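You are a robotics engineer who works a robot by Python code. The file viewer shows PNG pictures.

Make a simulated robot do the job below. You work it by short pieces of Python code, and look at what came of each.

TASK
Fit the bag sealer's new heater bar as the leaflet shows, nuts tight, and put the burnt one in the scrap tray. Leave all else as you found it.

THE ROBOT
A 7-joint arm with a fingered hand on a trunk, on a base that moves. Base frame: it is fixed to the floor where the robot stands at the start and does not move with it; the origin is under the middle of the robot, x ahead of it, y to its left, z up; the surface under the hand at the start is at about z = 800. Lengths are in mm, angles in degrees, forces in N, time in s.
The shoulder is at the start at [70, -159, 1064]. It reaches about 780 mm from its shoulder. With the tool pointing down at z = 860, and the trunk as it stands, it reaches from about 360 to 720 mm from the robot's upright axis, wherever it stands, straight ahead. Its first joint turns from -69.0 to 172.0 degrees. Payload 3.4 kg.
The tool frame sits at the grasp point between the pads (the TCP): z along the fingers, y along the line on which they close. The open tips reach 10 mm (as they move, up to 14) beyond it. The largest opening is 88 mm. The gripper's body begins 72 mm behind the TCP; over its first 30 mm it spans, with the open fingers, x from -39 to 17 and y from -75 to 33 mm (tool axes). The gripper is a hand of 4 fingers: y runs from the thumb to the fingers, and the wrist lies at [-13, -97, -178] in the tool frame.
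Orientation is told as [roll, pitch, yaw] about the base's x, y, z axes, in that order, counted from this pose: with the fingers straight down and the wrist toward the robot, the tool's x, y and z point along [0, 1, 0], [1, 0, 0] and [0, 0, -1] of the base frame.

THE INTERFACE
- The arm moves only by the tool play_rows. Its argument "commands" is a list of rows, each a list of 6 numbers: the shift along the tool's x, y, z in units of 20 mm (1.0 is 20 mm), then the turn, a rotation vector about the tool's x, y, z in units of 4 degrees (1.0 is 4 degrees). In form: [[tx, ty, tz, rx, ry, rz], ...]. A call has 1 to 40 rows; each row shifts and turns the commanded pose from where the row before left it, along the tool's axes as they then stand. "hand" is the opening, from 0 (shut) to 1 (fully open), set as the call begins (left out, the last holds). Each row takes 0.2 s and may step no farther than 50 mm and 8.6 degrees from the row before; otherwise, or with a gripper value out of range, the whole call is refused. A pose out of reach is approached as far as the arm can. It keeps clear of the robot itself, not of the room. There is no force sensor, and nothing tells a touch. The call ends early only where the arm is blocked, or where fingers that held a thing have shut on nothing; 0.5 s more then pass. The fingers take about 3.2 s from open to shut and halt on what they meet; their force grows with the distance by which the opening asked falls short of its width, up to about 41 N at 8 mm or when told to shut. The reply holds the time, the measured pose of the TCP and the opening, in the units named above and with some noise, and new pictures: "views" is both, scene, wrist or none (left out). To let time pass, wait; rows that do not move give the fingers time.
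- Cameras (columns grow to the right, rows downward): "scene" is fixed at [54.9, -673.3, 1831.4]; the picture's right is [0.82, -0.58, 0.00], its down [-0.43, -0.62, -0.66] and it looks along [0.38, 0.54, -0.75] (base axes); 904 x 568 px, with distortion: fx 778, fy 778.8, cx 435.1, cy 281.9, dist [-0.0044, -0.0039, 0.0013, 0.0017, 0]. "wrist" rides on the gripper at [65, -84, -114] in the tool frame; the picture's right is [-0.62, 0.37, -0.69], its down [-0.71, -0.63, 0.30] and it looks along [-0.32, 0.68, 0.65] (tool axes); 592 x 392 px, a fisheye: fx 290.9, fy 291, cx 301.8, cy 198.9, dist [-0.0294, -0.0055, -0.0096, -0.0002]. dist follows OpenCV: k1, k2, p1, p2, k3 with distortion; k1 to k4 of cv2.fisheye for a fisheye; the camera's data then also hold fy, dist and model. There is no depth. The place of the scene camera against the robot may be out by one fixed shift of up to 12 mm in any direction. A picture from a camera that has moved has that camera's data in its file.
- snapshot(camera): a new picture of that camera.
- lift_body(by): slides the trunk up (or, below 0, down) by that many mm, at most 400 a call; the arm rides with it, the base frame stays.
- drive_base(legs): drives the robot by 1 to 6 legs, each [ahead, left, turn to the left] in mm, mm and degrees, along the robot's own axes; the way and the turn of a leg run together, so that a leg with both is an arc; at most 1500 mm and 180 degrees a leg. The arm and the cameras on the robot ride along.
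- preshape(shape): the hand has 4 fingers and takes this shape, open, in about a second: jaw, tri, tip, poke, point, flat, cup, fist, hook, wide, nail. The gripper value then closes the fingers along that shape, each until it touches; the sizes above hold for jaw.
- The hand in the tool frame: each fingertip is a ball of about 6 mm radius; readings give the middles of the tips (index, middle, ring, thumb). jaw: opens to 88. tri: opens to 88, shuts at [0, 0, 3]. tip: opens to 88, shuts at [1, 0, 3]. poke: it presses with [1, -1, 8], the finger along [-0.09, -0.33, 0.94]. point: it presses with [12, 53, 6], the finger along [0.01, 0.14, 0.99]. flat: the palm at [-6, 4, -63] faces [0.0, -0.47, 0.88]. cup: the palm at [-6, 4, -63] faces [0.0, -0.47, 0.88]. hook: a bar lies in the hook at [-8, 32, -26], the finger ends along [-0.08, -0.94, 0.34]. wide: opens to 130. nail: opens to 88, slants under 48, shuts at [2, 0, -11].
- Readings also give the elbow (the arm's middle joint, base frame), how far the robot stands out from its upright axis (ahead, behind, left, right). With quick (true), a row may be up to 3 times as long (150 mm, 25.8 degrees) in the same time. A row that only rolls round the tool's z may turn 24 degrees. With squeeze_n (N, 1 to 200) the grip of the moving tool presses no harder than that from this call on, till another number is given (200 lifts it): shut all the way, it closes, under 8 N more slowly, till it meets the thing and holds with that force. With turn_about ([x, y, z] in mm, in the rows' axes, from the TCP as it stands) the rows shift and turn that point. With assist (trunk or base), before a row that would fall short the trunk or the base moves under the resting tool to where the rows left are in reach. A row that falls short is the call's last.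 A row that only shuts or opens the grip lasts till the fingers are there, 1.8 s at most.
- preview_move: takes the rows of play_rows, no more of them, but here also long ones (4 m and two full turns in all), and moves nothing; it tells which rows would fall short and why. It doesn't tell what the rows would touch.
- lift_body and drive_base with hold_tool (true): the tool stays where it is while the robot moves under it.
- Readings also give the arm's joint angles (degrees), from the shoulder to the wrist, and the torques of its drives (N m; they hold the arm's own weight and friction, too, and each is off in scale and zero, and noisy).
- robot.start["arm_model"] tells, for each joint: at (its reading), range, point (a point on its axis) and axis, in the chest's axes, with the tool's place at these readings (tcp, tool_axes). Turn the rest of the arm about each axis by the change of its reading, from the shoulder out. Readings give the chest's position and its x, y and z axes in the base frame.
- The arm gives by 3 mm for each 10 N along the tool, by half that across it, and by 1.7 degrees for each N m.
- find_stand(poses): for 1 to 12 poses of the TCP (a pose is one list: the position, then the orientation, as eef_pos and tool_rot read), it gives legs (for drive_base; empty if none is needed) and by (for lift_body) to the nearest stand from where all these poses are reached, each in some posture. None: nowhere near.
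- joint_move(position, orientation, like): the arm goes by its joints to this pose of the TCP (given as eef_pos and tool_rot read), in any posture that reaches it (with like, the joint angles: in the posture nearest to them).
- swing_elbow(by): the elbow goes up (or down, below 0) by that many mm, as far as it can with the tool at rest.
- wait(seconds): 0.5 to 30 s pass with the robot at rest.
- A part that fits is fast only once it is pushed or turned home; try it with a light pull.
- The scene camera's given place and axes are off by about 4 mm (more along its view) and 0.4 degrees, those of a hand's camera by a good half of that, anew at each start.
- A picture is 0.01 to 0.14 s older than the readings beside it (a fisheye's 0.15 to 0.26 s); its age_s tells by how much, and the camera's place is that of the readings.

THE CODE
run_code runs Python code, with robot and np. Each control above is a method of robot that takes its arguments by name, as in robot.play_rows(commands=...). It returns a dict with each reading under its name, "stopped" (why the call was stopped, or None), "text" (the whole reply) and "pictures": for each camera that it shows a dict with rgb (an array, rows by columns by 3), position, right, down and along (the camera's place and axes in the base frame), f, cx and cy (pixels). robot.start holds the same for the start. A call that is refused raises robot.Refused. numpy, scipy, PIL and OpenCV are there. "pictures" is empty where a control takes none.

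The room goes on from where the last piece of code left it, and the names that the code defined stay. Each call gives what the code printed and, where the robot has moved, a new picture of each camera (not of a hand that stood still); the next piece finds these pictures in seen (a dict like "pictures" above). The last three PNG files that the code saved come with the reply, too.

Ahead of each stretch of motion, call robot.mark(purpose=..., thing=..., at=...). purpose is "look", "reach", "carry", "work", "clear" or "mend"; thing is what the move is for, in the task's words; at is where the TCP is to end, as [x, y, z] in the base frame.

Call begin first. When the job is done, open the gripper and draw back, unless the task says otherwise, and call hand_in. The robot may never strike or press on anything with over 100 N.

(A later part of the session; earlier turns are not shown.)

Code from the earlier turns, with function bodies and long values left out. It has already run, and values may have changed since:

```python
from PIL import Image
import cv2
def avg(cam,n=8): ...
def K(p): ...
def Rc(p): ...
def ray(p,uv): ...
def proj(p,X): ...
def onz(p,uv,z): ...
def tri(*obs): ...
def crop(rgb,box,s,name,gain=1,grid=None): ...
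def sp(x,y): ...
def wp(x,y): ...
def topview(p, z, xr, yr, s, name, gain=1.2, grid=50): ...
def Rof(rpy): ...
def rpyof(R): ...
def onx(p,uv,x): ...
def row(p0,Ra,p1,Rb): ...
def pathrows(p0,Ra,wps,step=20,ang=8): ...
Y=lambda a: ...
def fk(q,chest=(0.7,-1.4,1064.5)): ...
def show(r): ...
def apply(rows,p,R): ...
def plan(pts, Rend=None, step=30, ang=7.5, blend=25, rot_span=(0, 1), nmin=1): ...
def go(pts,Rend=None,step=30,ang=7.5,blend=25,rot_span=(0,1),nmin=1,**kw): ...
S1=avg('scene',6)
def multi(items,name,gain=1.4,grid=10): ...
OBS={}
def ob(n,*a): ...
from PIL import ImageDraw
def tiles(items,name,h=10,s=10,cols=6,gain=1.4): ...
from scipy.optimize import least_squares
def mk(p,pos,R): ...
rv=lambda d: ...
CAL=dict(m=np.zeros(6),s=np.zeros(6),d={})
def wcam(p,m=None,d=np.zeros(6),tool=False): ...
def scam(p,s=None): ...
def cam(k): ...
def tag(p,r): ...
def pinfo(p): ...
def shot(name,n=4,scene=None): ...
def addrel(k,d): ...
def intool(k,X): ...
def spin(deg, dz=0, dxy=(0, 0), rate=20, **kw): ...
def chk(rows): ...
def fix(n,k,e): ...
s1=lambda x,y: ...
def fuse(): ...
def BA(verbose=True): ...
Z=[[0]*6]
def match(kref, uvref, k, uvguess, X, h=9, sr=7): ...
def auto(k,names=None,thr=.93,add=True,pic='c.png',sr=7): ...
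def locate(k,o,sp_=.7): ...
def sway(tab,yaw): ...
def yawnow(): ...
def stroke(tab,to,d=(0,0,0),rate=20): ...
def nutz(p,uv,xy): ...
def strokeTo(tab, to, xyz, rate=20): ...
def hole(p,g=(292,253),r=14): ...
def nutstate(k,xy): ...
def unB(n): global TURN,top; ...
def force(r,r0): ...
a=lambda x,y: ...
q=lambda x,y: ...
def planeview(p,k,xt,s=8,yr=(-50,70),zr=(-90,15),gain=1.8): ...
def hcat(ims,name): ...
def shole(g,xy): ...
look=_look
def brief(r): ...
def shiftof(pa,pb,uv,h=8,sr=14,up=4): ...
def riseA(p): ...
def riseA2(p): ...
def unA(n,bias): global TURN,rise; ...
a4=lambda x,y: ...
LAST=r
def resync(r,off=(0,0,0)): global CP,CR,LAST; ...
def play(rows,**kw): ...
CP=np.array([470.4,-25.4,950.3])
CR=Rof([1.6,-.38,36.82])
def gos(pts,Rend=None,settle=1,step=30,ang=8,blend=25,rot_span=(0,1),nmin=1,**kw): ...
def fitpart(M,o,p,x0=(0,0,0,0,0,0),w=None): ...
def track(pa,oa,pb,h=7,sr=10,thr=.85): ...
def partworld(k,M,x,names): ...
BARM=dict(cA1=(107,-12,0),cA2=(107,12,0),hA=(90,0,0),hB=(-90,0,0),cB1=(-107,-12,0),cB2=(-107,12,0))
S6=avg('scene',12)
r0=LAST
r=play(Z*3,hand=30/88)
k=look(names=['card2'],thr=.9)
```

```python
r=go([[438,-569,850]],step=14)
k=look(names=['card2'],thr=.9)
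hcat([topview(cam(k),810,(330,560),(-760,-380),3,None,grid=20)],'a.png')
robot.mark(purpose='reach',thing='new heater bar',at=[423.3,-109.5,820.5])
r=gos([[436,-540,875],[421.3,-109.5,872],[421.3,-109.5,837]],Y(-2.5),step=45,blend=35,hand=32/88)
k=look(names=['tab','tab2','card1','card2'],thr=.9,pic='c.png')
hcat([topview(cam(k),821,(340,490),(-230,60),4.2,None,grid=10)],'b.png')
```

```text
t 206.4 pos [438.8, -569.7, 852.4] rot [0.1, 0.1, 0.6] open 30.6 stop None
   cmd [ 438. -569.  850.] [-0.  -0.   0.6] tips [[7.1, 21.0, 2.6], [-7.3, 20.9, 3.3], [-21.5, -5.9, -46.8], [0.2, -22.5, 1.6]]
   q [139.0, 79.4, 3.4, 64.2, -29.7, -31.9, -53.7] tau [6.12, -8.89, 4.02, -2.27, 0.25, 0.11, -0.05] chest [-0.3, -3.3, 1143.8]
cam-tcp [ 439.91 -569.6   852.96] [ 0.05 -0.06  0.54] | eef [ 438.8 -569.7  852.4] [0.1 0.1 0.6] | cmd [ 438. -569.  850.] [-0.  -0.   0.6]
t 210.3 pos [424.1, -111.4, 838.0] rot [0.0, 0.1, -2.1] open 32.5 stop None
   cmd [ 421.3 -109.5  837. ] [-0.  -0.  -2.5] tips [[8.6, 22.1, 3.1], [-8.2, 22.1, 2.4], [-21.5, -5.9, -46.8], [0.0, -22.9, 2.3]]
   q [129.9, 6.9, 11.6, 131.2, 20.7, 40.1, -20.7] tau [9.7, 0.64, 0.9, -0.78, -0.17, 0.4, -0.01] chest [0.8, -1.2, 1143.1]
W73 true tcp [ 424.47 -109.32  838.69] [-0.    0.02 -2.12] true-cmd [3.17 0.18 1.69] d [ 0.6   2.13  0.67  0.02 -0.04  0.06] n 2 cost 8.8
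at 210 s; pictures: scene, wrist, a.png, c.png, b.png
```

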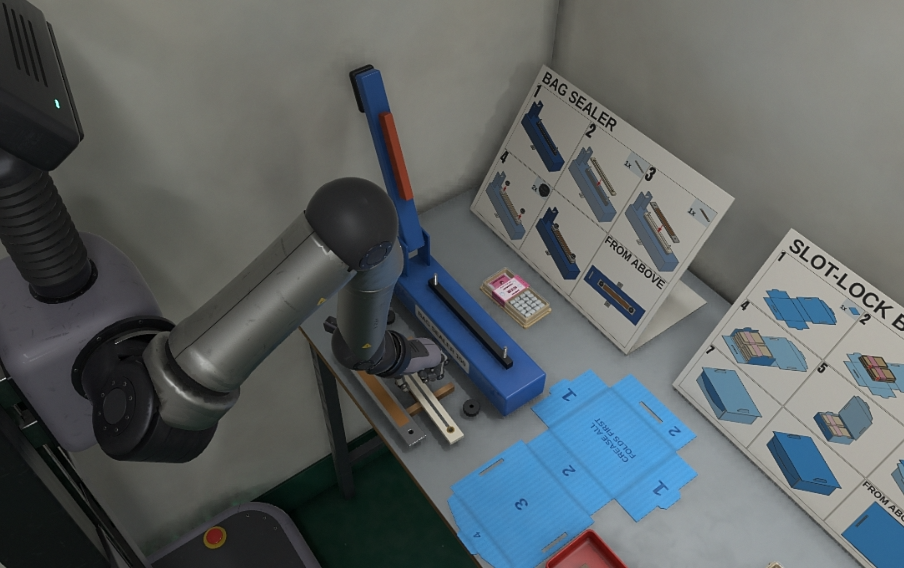

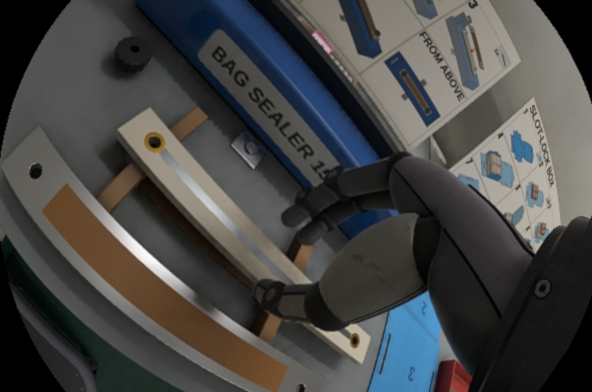

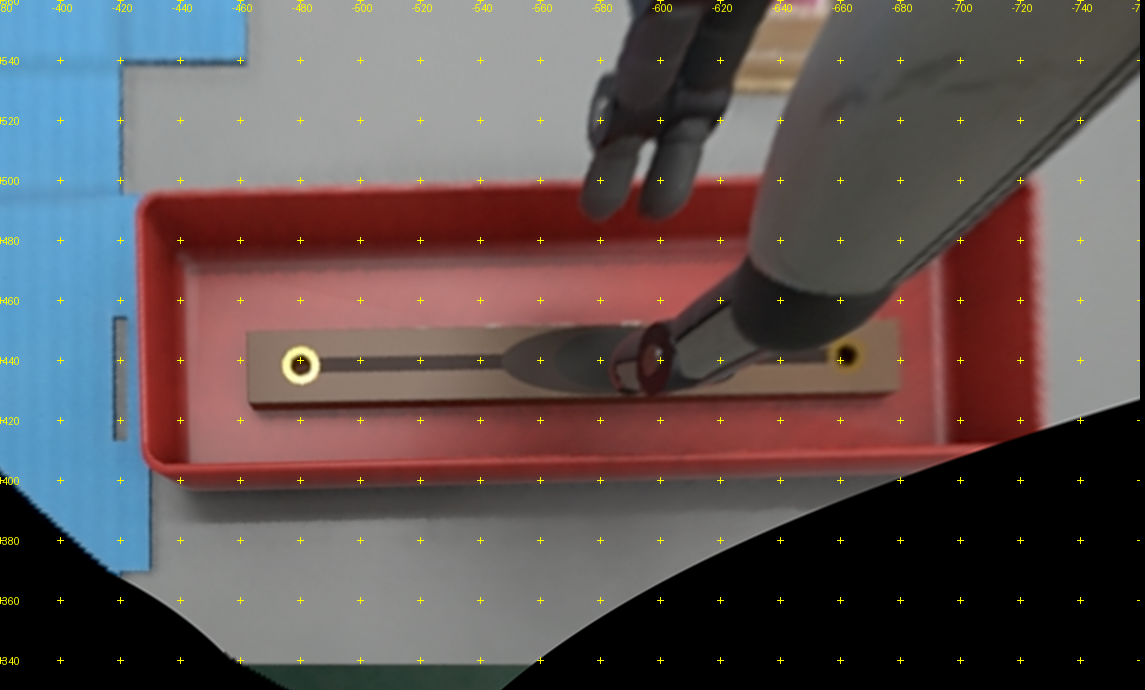

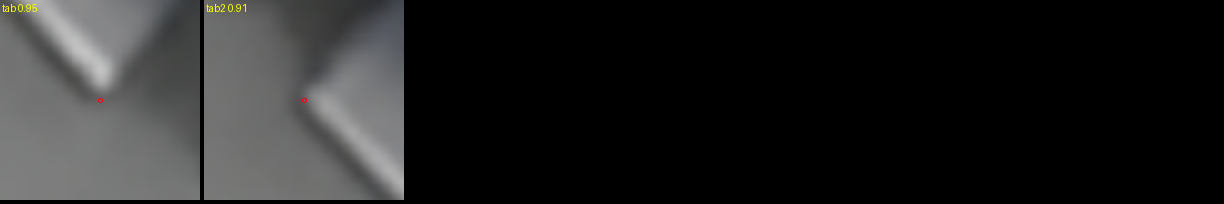

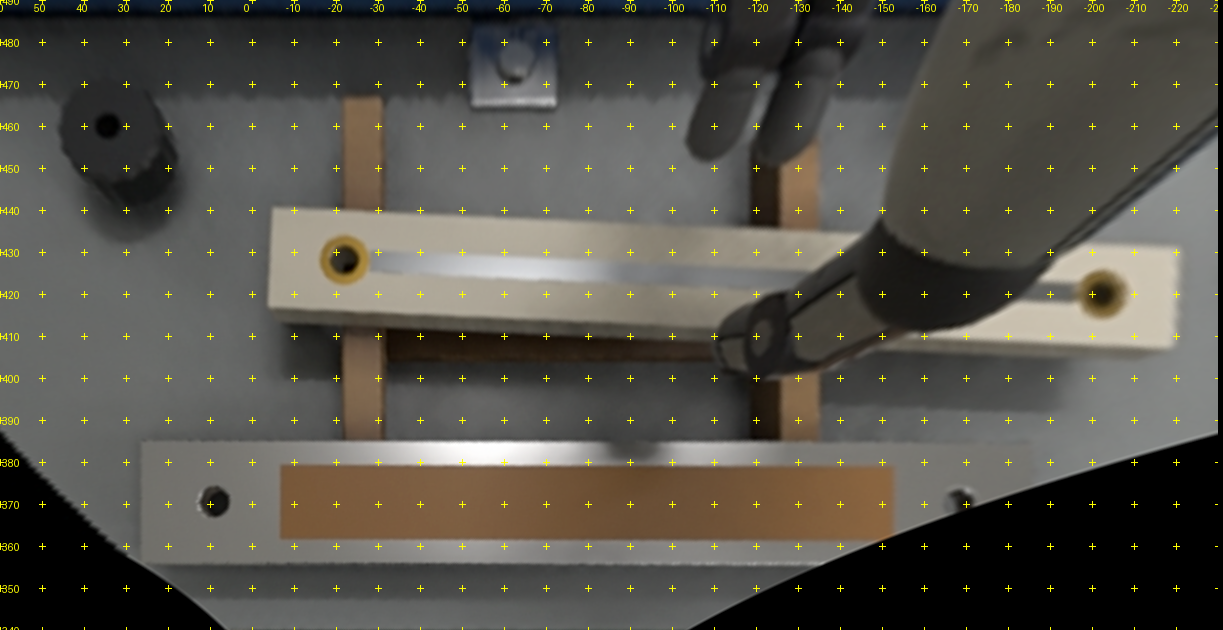

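```python
r=gos([CP+[-.3,-1,-18.8]],Y(-2.9),step=8)
k=look(names=['tab'],thr=.9)
def ring(p,g,r=16,r0=3.3):
    # centre of the brass eyelet: fit its outer edge by colour
    a=p['rgb'].astype(float);up=4
    gg=np.arange(-r*up,r*up+1)/up;U,V=np.meshgrid(gg+g[0],gg+g[1])
    w=cv2.remap(a.astype(np.float32),U.astype(np.float32),V.astype(np.float32),cv2.INTER_CUBIC)
    b=w[...,2];th=(np.percentile(b,80)+np.median(b[(w[...,0]-b)>.75*(w[...,0]-b).max()]))/2
    m=(b<th).astype(np.uint8);n,lab=cv2.connectedComponents(m)
    y=(w[...,0]-b);i,j=np.unravel_index((y*m).argmax(),y.shape);m=(lab==lab[i,j]).astype(np.uint8)
    c=max(cv2.findContours(m,cv2.RETR_EXTERNAL,cv2.CHAIN_APPROX_NONE)[0],key=len)
    (cx,cy),(ea,eb),an=cv2.fitEllipse(c);return (g[0]+cx/up-r,g[1]+cy/up-r),(round(ea/up,1),round(eb/up,1))
p=globals()[k];print(ring(p,(165,121),18),ring(p,(376,336),11))
multi([(p,(110,70,215,170),7),(p,(345,305,410,370),8)],'a.png',1.2)
```

```text
t 211.4 pos [422.3, -110.8, 820.3] rot [0.1, 0.2, -2.5] open 32.5 stop None
   cmd [ 421.  -110.5  818.2] [-0.  -0.  -2.9] tips [[8.6, 22.1, 3.1], [-8.2, 22.1, 2.4], [-21.5, -5.9, -46.8], [0.0, -22.9, 2.3]]
   q [125.7, 6.9, 11.6, 129.4, 19.5, 42.4, -19.7] tau [9.74, 0.56, 1.07, -0.81, -0.16, 0.43, 0.01] chest [1.0, -1.2, 1143.1]
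cam-tcp [ 422.24 -110.78  820.7 ] [ 0.16  0.08 -2.63] | eef [ 422.3 -110.8  820.3] [ 0.1  0.2 -2.5] | cmd [ 421.  -110.5  818.2] [-0.  -0.  -2.9]
((163.23966598510742, 122.12497138977051), (20.3, 24.0)) ((372.2549738883972, 334.60214614868164), (11.1, 20.7))
at 211 s; pictures: scene, wrist, a.png
```

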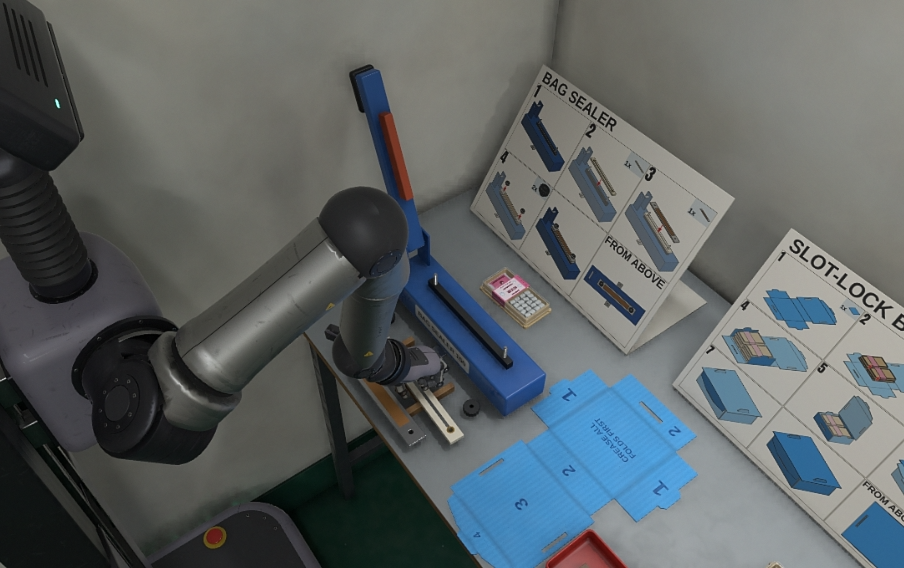

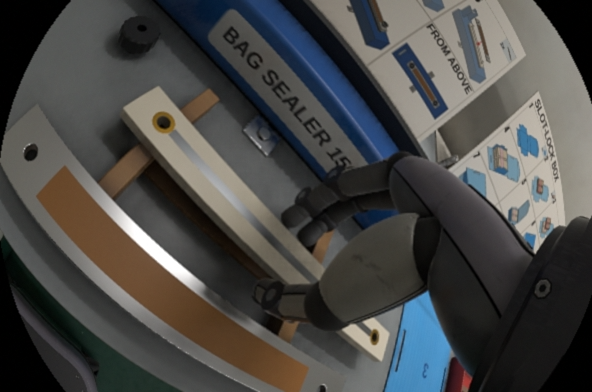

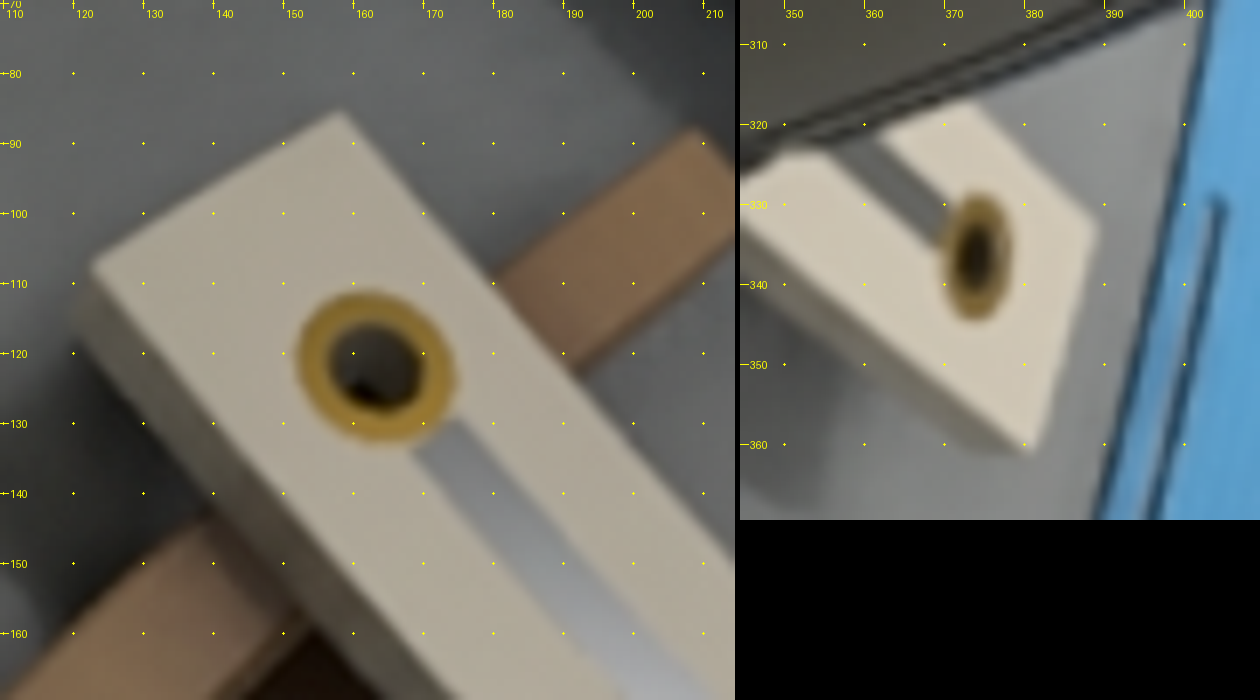

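```python
r=play(Z*3,hand=.1,squeeze_n=20)
robot.mark(purpose='carry',thing='new heater bar',at=[542,-79.7,876])
r=gos([CP+[0,0,30]],step=9,settle=0)
k=look(names=['tab'],thr=.9)
from scipy.ndimage import map_coordinates
def seg(a,b,n):
    a,b=np.array(a,float),np.array(b,float);t=np.linspace(0,1,n)[:,None];return a+(b-a)*t,np.tile((b-a)/np.linalg.norm(b-a),(n,1))
def circ(c,r,a0,a1,n):
    t=np.radians(np.linspace(a0,a1,n));return np.array(c)+r*np.c_[np.cos(t),np.sin(t),0*t],np.c_[-np.sin(t),np.cos(t),0*t]
def edges(p,c,X,T,R=2.5):
    u=proj(c,X);t=proj(c,X+.05*T)-u;t/=np.linalg.norm(t,axis=1)[:,None];n=np.c_[-t[:,1],t[:,0]]
    s=np.arange(-R-1,R+1.01,.125);a=p['rgb'].astype(float)
    prof=0
    for o in(-.7,0,.7):
        q=u[:,None]+s[None,:,None]*n[:,None]+o*t[:,None]
        prof=prof+np.stack([map_coordinates(a[...,ch],[q[...,1],q[...,0]],order=3) for ch in range(3)],-1)/3
    g=np.linalg.norm(prof[:,12:]-prof[:,:-12],axis=2);sc=s[6:-6];i=g.argmax(1)
    ok=(i>0)&(i<len(sc)-1)&(g.max(1)>12)
    return u+sc[i][:,None]*n,n,ok
def barmodel(L=107.5,W=12,H=90,R=5.8):
    ps=[seg((L-2,W,0),(22,W,0),25),seg((L-2,-W,0),(15,-W,0),25),seg((L,-W+2,0),(L,W-2,0),12),seg((-L,-W+3,0),(-L,W-3,0),8),
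        seg((-L+4,W,0),(-88,W,0),6),seg((-L+4,-W,0),(-66,-W,0),10),circ((H,0,-.2),R,-140,140,24),circ((-H,0,-.2),R,55,305,14)]
    return np.vstack([a for a,b in ps]),np.vstack([b for a,b in ps])
def fitedges(p,model,x0,dims=None,fixrot=None,it=4,v=True):
    c=wcam(p,tool=True);x=np.r_[x0,dims] if dims is not None else np.array(x0,float)
    for i in range(it):
        X,T=model(*x[6:]);Rr=rv(x[3:6]);e,n,ok=edges(p,c,X@Rr.T+x[:3],T@Rr.T,3 if i<2 else 1.5)
        def f(x):
            X,T=model(*x[6:]);r=(((proj(c,X@rv(x[3:6]).T+x[:3])-e)*n).sum(1)/.25)[ok]
            return r if fixrot is None else np.r_[r,np.repeat((x[3:5]-fixrot)/.15,6)]
        s=least_squares(f,x,loss='soft_l1',f_scale=1.5);x=s.x
    if v: print('fit',x,'sd',np.sqrt(np.diag(np.linalg.inv(s.jac.T@s.jac))),'rms px',round(np.sqrt(np.mean(s.fun**2))*.25,2),'n',ok.sum())
    return x
n74=dict(hA=(163.2,122.1),hB=(374.0,336.6),cA1=(122.0,107.5),cA2=(158.3,84.8),cB1=(381.0,361.7),cB2=(389.5,333.0))
x=fitpart(BARM,n74,W74)
x74=fitedges(W74,barmodel,x)
xx=fitedges(W74,lambda L,W,R:barmodel(L,W,90,R),x,[107.5,12,5.8])
xx=fitedges(W74,lambda L,W,R:barmodel(L,W,90,R),x,[107.5,12,5.8],fixrot=(-.15,-.13))
x75=fitedges(W75,lambda:barmodel(xx[6],xx[7],90,xx[8]),xx[:6],it=6)
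```

```text
t 212.8 pos [422.3, -110.8, 820.1] rot [0.1, 0.2, -2.5] open 18.2 stop None
   cmd [ 421.  -110.5  818.2] [-0.  -0.  -2.9] tips [[6.7, 15.2, 2.8], [-7.9, 15.3, 2.7], [-20.9, -6.1, -51.1], [-0.1, -16.4, 2.1]]
   q [125.7, 7.0, 11.6, 129.4, 19.5, 42.4, -19.7] tau [10.39, 0.44, 1.16, -0.73, -0.11, 0.42, -0.03] chest [1.0, -1.2, 1143.1]
t 214.2 pos [421.9, -110.7, 850.7] rot [0.0, 0.2, -2.7] open 18.2 stop None
   cmd [ 421.  -110.5  848.2] [-0.  -0.  -2.9] tips [[6.7, 15.2, 2.8], [-7.9, 15.3, 2.7], [-21.6, -4.0, -56.1], [-0.7, -15.9, 1.4]]
   q [132.9, 6.4, 11.6, 132.6, 22.2, 38.8, -20.7] tau [10.44, -0.21, 0.91, -0.67, -0.02, 0.33, -0.04] chest [0.8, -1.1, 1143.1]
cam-tcp [ 422.11 -110.64  851.05] [ 0.15  0.16 -2.64] | eef [ 421.9 -110.7  850.7] [ 0.   0.2 -2.7] | cmd [ 421.  -110.5  848.2] [-0.  -0.  -2.9]
in tool [-0.98 -0.6  -0.84 -0.13  0.37 -0.31] sd [0.34 0.3  0.41 0.81 0.34 0.25] max res px 0.7134125653087153
fit [-0.95 -0.05 -0.08  0.87  0.09 -0.14] sd [0.1  0.09 0.12 0.18 0.1  0.07] rms px 0.15 n 124
fit [ -0.83   0.26   0.36   0.25  -0.13   0.02 107.78  11.97   5.81] sd [0.11 0.15 0.2  0.51 0.13 0.09 0.09 0.08 0.04] rms px 0.12 n 124
fit [ -0.83   0.23   0.33  -0.15  -0.14   0.03 107.76  11.9    5.8 ] sd [0.06 0.08 0.11 0.06 0.06 0.04 0.07 0.03 0.03] rms px 0.12 n 124
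fit [-1.36  0.25 -1.43  0.52 -0.83 -0.27] sd [0.09 0.08 0.11 0.18 0.09 0.07] rms px 0.12 n 124
at 214 s; pictures: scene, wrist
```

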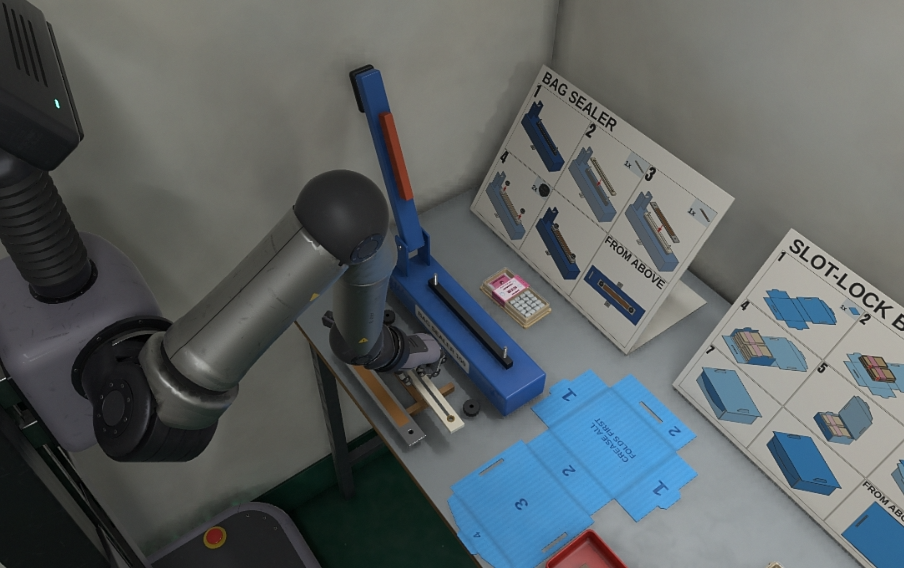

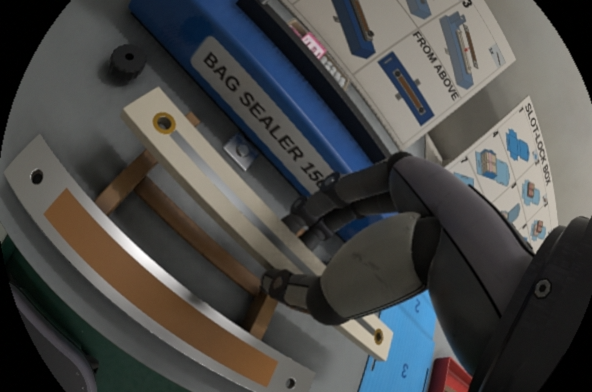

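```python
bm=lambda:barmodel(107.76,11.9,90,5.8)
# level the bar: it is pitched -0.8 deg about tool y
Rt=Y(-.3)@rv([0,.7,.2])
r=gos([[440,-105,925],[540.3,-78.6,925],[540.3,-78.6,902]],Rt,step=25,blend=35,rot_span=(0,.7))
k=look(names=['tab','tab2'],thr=.9);p=globals()[k]
xb=fitedges(p,bm,x75,it=6)
print(partworld(k,BARM,xb,['hA','hB']))
multi([(p,(105,90,195,190),7),(p,(320,305,395,370),8)],'a.png',1.6)
multi([(W68,(105,90,195,190),7),(W68,(310,305,385,370),8)],'b.png',1.6)
```

```text
t 216.8 pos [542.4, -79.1, 904.8] rot [0.7, -0.1, -0.7] open 18.2 stop None
   cmd [540.3 -78.6 902. ] [ 0.7  0.  -0.5] tips [[6.7, 15.2, 2.8], [-7.9, 15.3, 2.7], [-21.6, -4.0, -56.1], [-0.7, -15.9, 1.4]]
   q [136.7, -7.7, 6.9, 107.4, 35.0, 9.6, -25.0] tau [11.39, 2.19, 0.14, -2.87, -0.06, 0.45, -0.02] chest [1.1, -0.9, 1143.1]
W76 true tcp [542.54 -79.08 905.44] [ 0.54 -0.22 -0.59] true-cmd [ 2.24 -0.48  3.44] d [-0.69  0.25  0.04  0.01  0.05  0.03] n 2 cost 4.1
fit [-1.44  0.23 -1.5   0.55 -0.8  -0.45] sd [0.09 0.08 0.12 0.19 0.09 0.07] rms px 0.16 n 124
{'hA': array([542.95,   9.46, 906.51]), 'hB': array([ 542.53, -170.54,  907.35])}
at 217 s; pictures: scene, wrist, a.png, b.png
```

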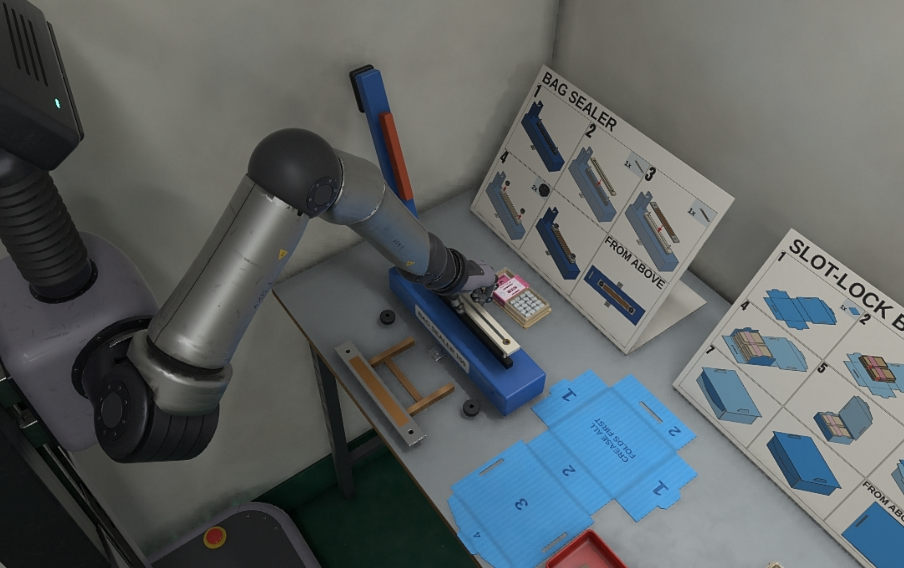

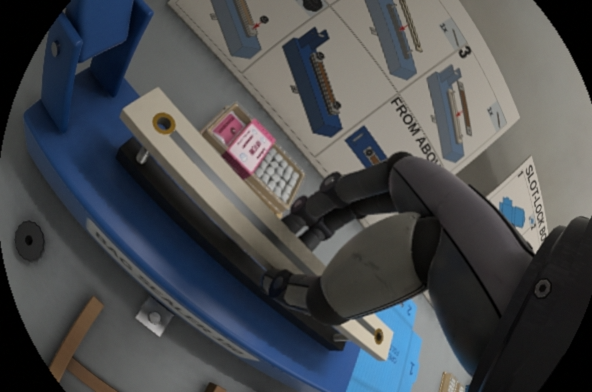

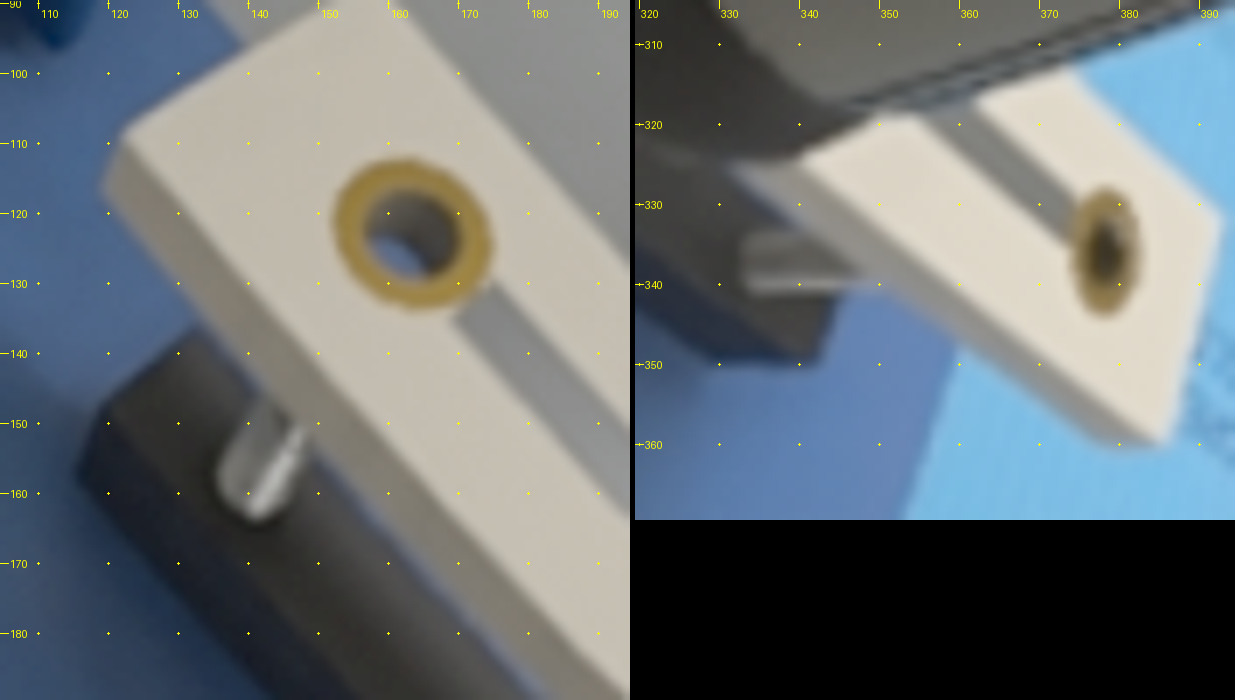

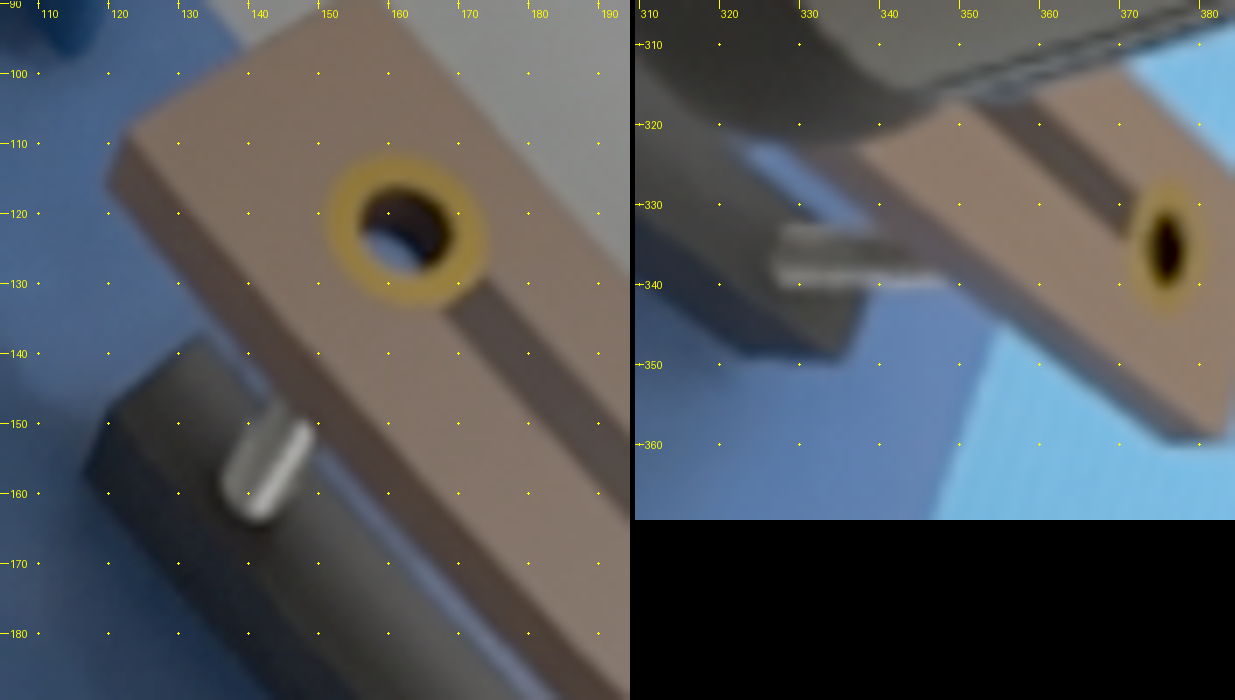

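```python
def studmodel(C,cp,z0,z1,base=True,rs=2.5):
    d=C[:2]-cp[:2];a=np.degrees(np.arctan2(-d[1],-d[0]));ps=[]
    for s in(1,-1):
        o=rs*np.array([np.cos(np.radians(a+s*90)),np.sin(np.radians(a+s*90)),0]);ps.append(seg(C+o+[0,0,z0],C+o+[0,0,z1],6))
    if base: ps.append(circ(C,rs,a-75,a+75,10))
    return np.vstack([a for a,b in ps]),np.vstack([b for a,b in ps])
def two(c,uA,uB):
    f=lambda z:np.linalg.norm(onz(c,uA,z[0])-onz(c,uB,z[0]))-180
    z=least_squares(f,[870]).x[0];return onz(c,uA,z),onz(c,uB,z)
print('W76',two(cam('W76'),(141.3,158.2),(334.8,337.6)))
print('W68',two(cam('W68'),(141.5,158.6),(328.8,336.6)))
def railmodel(x,cp,full=False):
    cx,cy,cz,yaw,L,W,Hh,rs=x;Rr=rv([0,0,yaw]);C=np.array([cx,cy,cz])
    ps=[seg((-W+1,L,0),(W-2,L,0),8),seg((-W,L,-2),(-W,L,-Hh+2),6),seg((-W,L-3,-Hh),(-W,25,-Hh),16),seg((-W,-L,-2),(-W,-L,-Hh+2),6),seg((-W,-L+3,-Hh),(-W,-50,-Hh),12),seg((-W+1.5,-L,0),(-1.5,-L,0),4)]
    X=np.vstack([a for a,b in ps])@Rr.T+C;T=np.vstack([b for a,b in ps])@Rr.T
    for s in(90,-90):
        a,b=studmodel(C+Rr@[0,s,0],cp,0,3.5,rs=rs);X=np.vstack([X,a]);T=np.vstack([T,b])
    return X,T
def fitrail(k,x0,nfree=4,pic=None):
    p=globals()[k];c=cam(k);x=np.array(x0,float)
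    for i in range(5):
        X,T=railmodel(x,c['position']);e,n,ok=edges(p,c,X,T,2 if i<2 else 1.2)
        f=lambda y:(((proj(c,railmodel(np.r_[y,x[nfree:]],c['position'])[0])-e)*n).sum(1)/.25)[ok]
        s=least_squares(f,x[:nfree],loss='soft_l1',f_scale=1.5);x[:nfree]=s.x
    print('rail',x,'sd',np.sqrt(np.diag(np.linalg.inv(s.jac.T@s.jac))),'rms',round(np.sqrt(np.mean(s.fun**2))*.25,2),ok.sum(),len(ok))
    if pic:
        ims=[]
        for box,sc in (((105,110,185,190),8),((305,310,380,365),8)):
            crop(p,box,sc,'/tmp/t.bmp',1.7);im=Image.open('/tmp/t.bmp').copy();d=ImageDraw.Draw(im)
            for u in proj(c,railmodel(x,c['position'])[0]):
                a,b=(u[0]+.5-box[0])*sc,(u[1]+.5-box[1])*sc;d.ellipse([a-1.5,b-1.5,a+1.5,b+1.5],fill=(255,0,0))
            ims.append(im)
        hcat(ims,pic)
    return x
def studs(x): Rr=rv([0,0,x[3]]);return x[:3]+Rr@[0,90,0],x[:3]+Rr@[0,-90,0]
def init(A,B): return [*((A+B)/2),np.degrees(np.arctan2(B[0]-A[0],A[1]-B[1]))]
r68=fitrail('W68',init(*two(cam('W68'),(141.5,158.6),(328.8,336.6)))+[104,6,15,2.5],8,'b.png')
r76=fitrail('W76',init(*two(cam('W76'),(141.3,158.2),(334.8,337.6)))+[104,6,15,2.5],8,'a.png')
print(studs(r76),partworld('W76',BARM,xb,['hA','hB']))
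```

```text
W76 (array([542.61,   9.71, 869.01]), array([ 542.26, -170.29,  869.01]))
W68 (array([542.81,  10.03, 871.27]), array([ 542.29, -169.97,  871.27]))
rail [542.21 -79.61 871.62  -0.04 103.31   5.68  13.63   2.76] sd [0.08 0.05 0.12 0.02 0.08 0.13 0.25 0.06] rms 0.29 93 96
rail [542.13 -79.84 869.5    0.13 103.19   5.59  13.54   2.8 ] sd [0.06 0.04 0.1  0.02 0.07 0.11 0.22 0.04] rms 0.17 95 96
(array([541.93,  10.16, 869.5 ]), array([ 542.33, -169.84,  869.5 ])) {'hA': array([542.95,   9.46, 906.51]), 'hB': array([ 542.53, -170.54,  907.35])}
at 217 s; pictures: b.png, a.png
```

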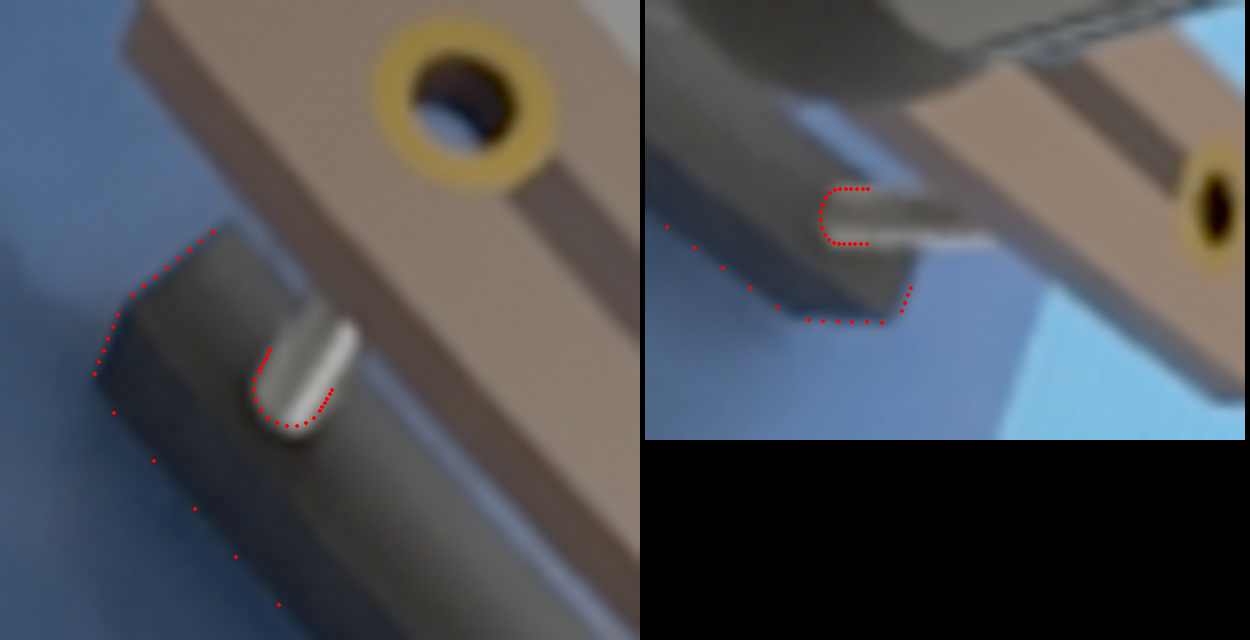

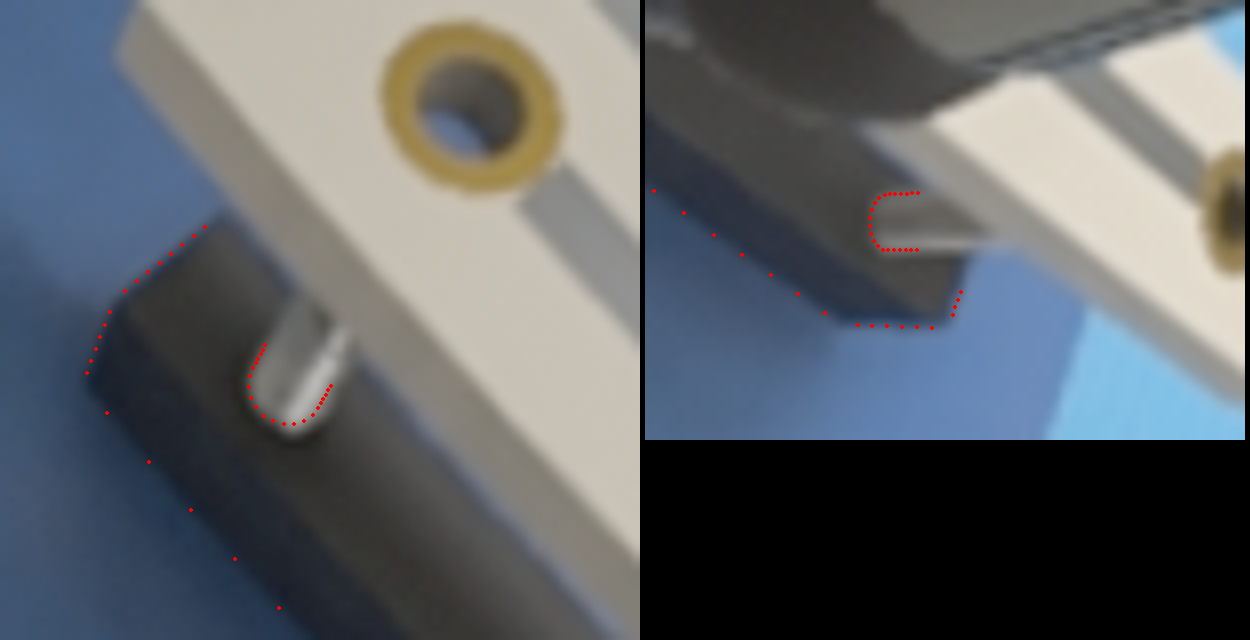

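```python
c=cam('W65');A=onz(c,(151.4,139.3),877);print('stud above bar top',nutz(c,(161.8,120.7),A[:2])-A)
c=cam('W76');Pw=partworld('W76',{'c':(107.76,-11.9,0)},xb,['c'])['c'];print('thickness',nutz(c,(118.6,117),Pw[:2])-Pw)
RAIL=r76.copy()
def align(model,xp,pic='a.png'):
    global RAIL
    k=look(names=['tab','tab2'],thr=.9);p=globals()[k];xp=fitedges(p,model,xp,it=6)
    h=partworld(k,BARM,xp,['hA','hB'])
    best=None
    for dzz in(0,1.5,-1.5):
        x0=RAIL.copy();x0[2]+=dzz;x=fitrail(k,x0,4,pic if dzz==0 else None)
        if best is None: best=x
    A,B=studs(best);print('hole-stud A',h['hA']-A,'B',h['hB']-B);return k,xp,h['hA']-A,h['hB']-B
r=gos([CP+[-.5,.7,-5]],rv([0.15,0,.28])@CR,step=3)
k,xb,eA,eB=align(bm,xb)
```

```text
stud above bar top [-0.18  0.54 17.4 ]
thickness [-0.03  0.05 -7.  ]
t 217.7 pos [542.1, -78.2, 899.0] rot [0.8, 0.0, -0.1] open 18.2 stop None
   cmd [539.8 -77.9 897. ] [ 0.9  0.  -0.2] tips [[6.7, 15.2, 2.8], [-7.9, 15.3, 2.7], [-21.6, -4.0, -56.1], [-0.7, -15.9, 1.4]]
   q [135.7, -7.0, 7.3, 107.1, 34.1, 10.3, -25.2] tau [11.24, 2.11, 0.01, -2.96, -0.01, 0.44, -0.01] chest [1.1, -0.9, 1143.1]
W77 true tcp [542.91 -78.56 900.04] [ 0.65  0.01 -0.08] true-cmd [ 3.11 -0.66  3.04] d [-0.02 -0.23  0.22 -0.02  0.01  0.05] n 2 cost 3.9
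fit [-1.43  0.23 -1.51  0.43 -0.79 -0.46] sd [0.09 0.08 0.11 0.19 0.09 0.07] rms px 0.17 n 122
rail [542.18 -79.83 869.41   0.05 103.19   5.59  13.54   2.8 ] sd [0.04 0.04 0.08 0.02] rms 0.3 91 96
rail [542.18 -79.84 869.42   0.06 103.19   5.59  13.54   2.8 ] sd [0.04 0.04 0.08 0.02] rms 0.3 91 96
rail [542.18 -79.84 869.41   0.06 103.19   5.59  13.54   2.8 ] sd [0.04 0.04 0.08 0.02] rms 0.3 91 96
hole-stud A [ 0.44 -0.17 31.9 ] B [ 1.46 -0.17 32.35]
at 218 s; pictures: scene, wrist, a.png
```

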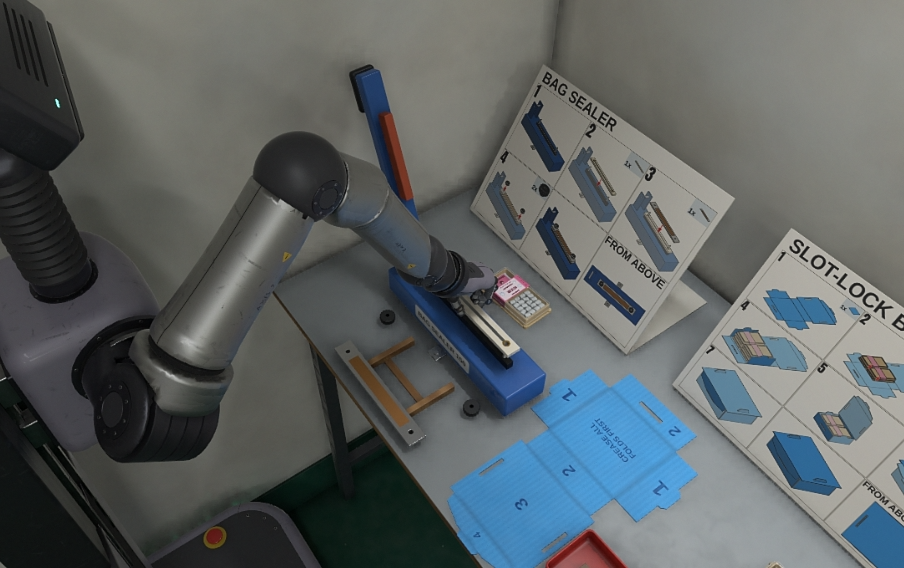

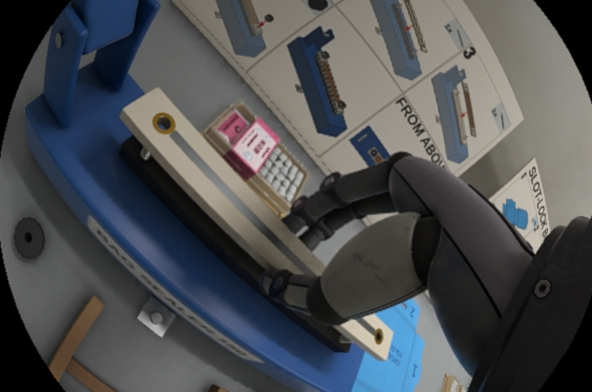

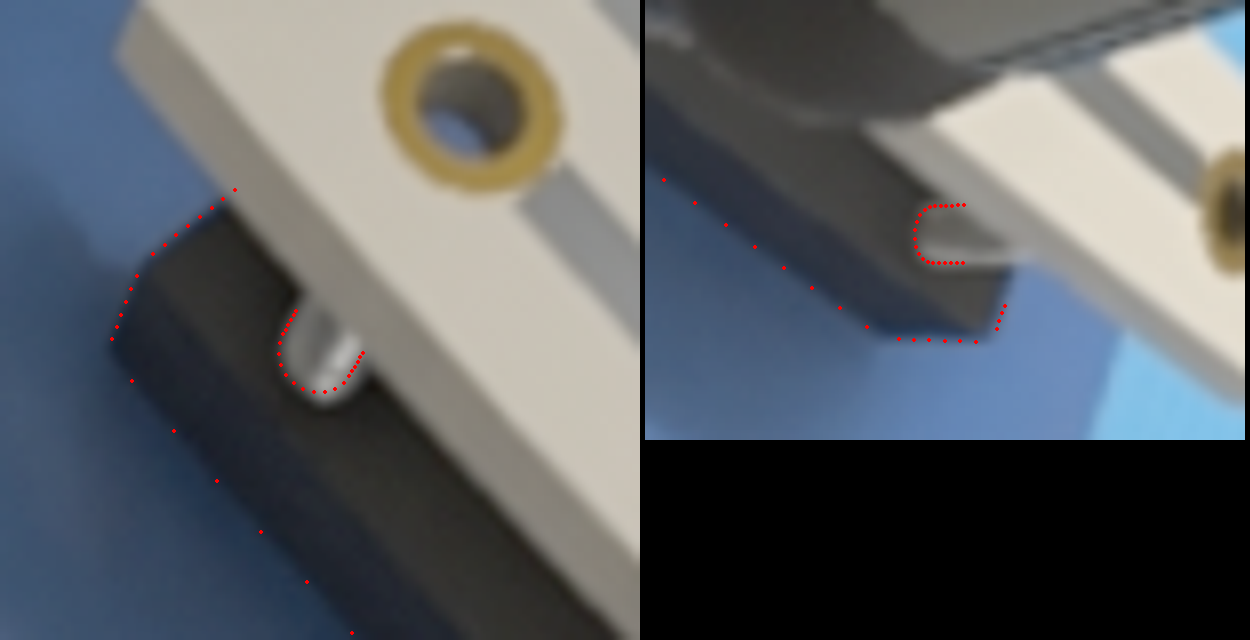

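```python
def align(model,xp,pic='a.png'):
    k=look(names=['tab','tab2'],thr=.9);p=globals()[k];xp=fitedges(p,model,xp,it=6)
    h=partworld(k,BARM,xp,['hA','hB']);A,B=studs(fitrail(k,RAIL,4,pic))
    print('hole-stud A',h['hA']-A,'B',h['hB']-B);return k,xp,h['hA']-A,h['hB']-B
r=gos([CP+[-1.1,.1,0]],rv([0,0,-.12])@CR,step=3)
k,xb,eA,eB=align(bm,xb)
```

```text
t 218.2 pos [540.1, -76.4, 899.7] rot [0.8, 0.0, -0.2] open 18.2 stop None
   cmd [538.7 -77.8 897. ] [ 0.9  0.  -0.3] tips [[6.7, 15.2, 2.8], [-7.9, 15.3, 2.7], [-21.6, -4.0, -56.1], [-0.7, -15.9, 1.4]]
   q [135.8, -7.0, 7.4, 107.3, 34.2, 10.5, -25.2] tau [12.2, 1.11, 0.16, -2.78, 0.01, 0.48, 0.01] chest [1.1, -0.9, 1143.1]
W78 true tcp [541.94 -78.16 900.83] [ 0.67 -0.15 -0.12] true-cmd [ 3.24 -0.36  3.83] d [ 0.36 -1.2   0.39 -0.08 -0.01  0.08] n 2 cost 5.3
fit [-1.43  0.2  -1.52  0.59 -0.78 -0.46] sd [0.09 0.08 0.11 0.18 0.09 0.07] rms px 0.14 n 124
rail [541.89 -79.45 870.44   0.   103.19   5.59  13.54   2.8 ] sd [0.04 0.03 0.07 0.02] rms 0.29 91 96
hole-stud A [-0.3  -0.16 31.71] B [ 0.78 -0.15 32.08]
at 218 s; pictures: scene, wrist, a.png
```

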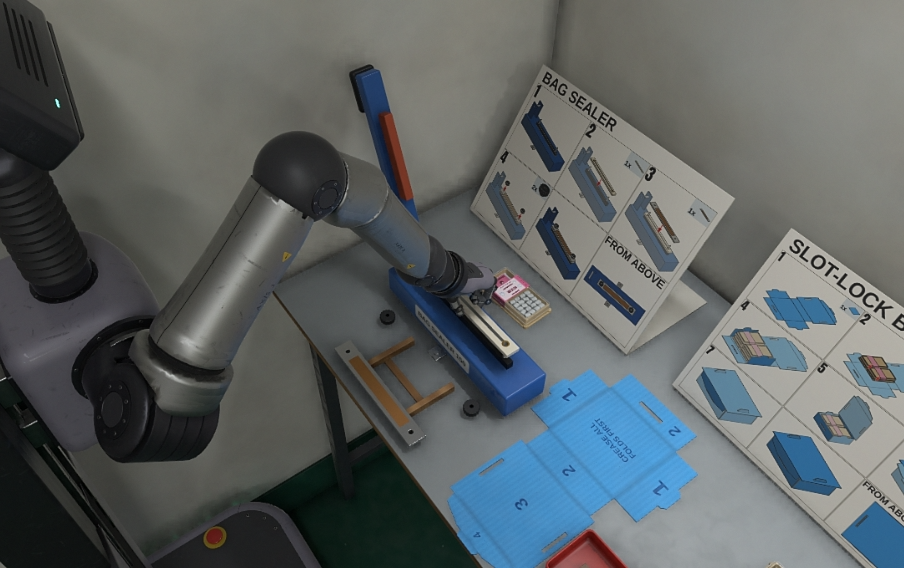

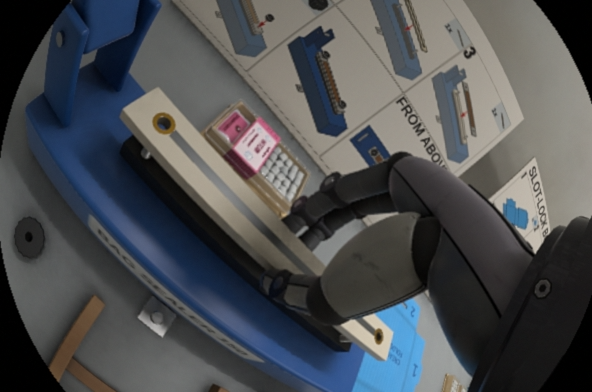

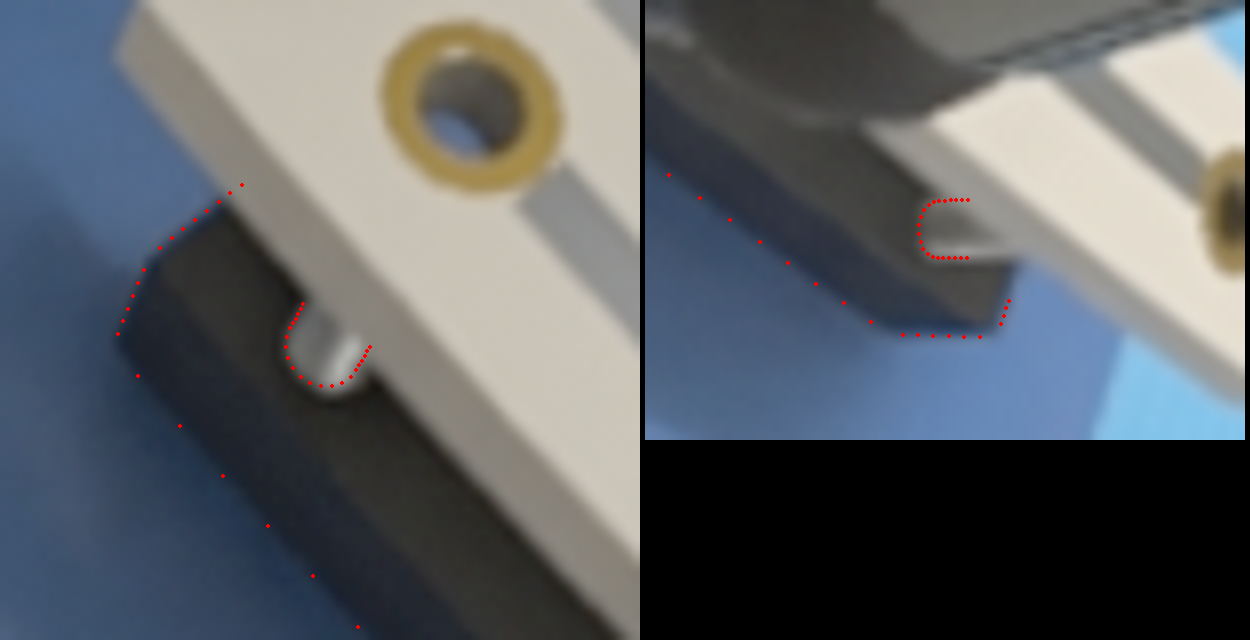

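```python
r0=LAST
r=gos([CP+[-.2,.1,-5]],rv([0,0,-.15])@CR,step=2.5)
print(force(r,r0))
k,xb,eA,eB=align(bm,xb)
```

```text
t 219.2 pos [541.4, -77.8, 894.0] rot [0.8, 0.0, -0.2] open 18.2 stop None
   cmd [538.5 -77.7 892. ] [ 0.9  0.  -0.5] tips [[6.7, 15.2, 2.8], [-7.9, 15.3, 2.7], [-21.6, -4.0, -56.1], [-0.7, -15.9, 1.4]]
   q [134.7, -6.6, 7.7, 107.1, 33.8, 11.4, -25.1] tau [11.53, 1.95, 0.41, -3.2, -0.1, 0.43, -0.03] chest [1.2, -1.0, 1143.1]
[-1.18 -0.62  1.68]
W79 true tcp [541.34 -78.06 895.23] [ 0.73 -0.15 -0.06] true-cmd [ 2.84 -0.36  3.23] d [-0.32 -0.55  0.28 -0.05  0.04  0.07] n 2 cost 4.9
fit [-1.55  0.24 -1.47  0.46  1.1  -0.47] sd [0.09 0.09 0.11 0.18 0.09 0.07] rms px 0.17 n 123
rail [542.2  -79.77 869.02   0.04 103.19   5.59  13.54   2.8 ] sd [0.05 0.04 0.1  0.02] rms 0.34 81 96
hole-stud A [-1.2   0.09 30.54] B [-0.05  0.19 24.78]
at 219 s; pictures: scene, wrist, a.png
```

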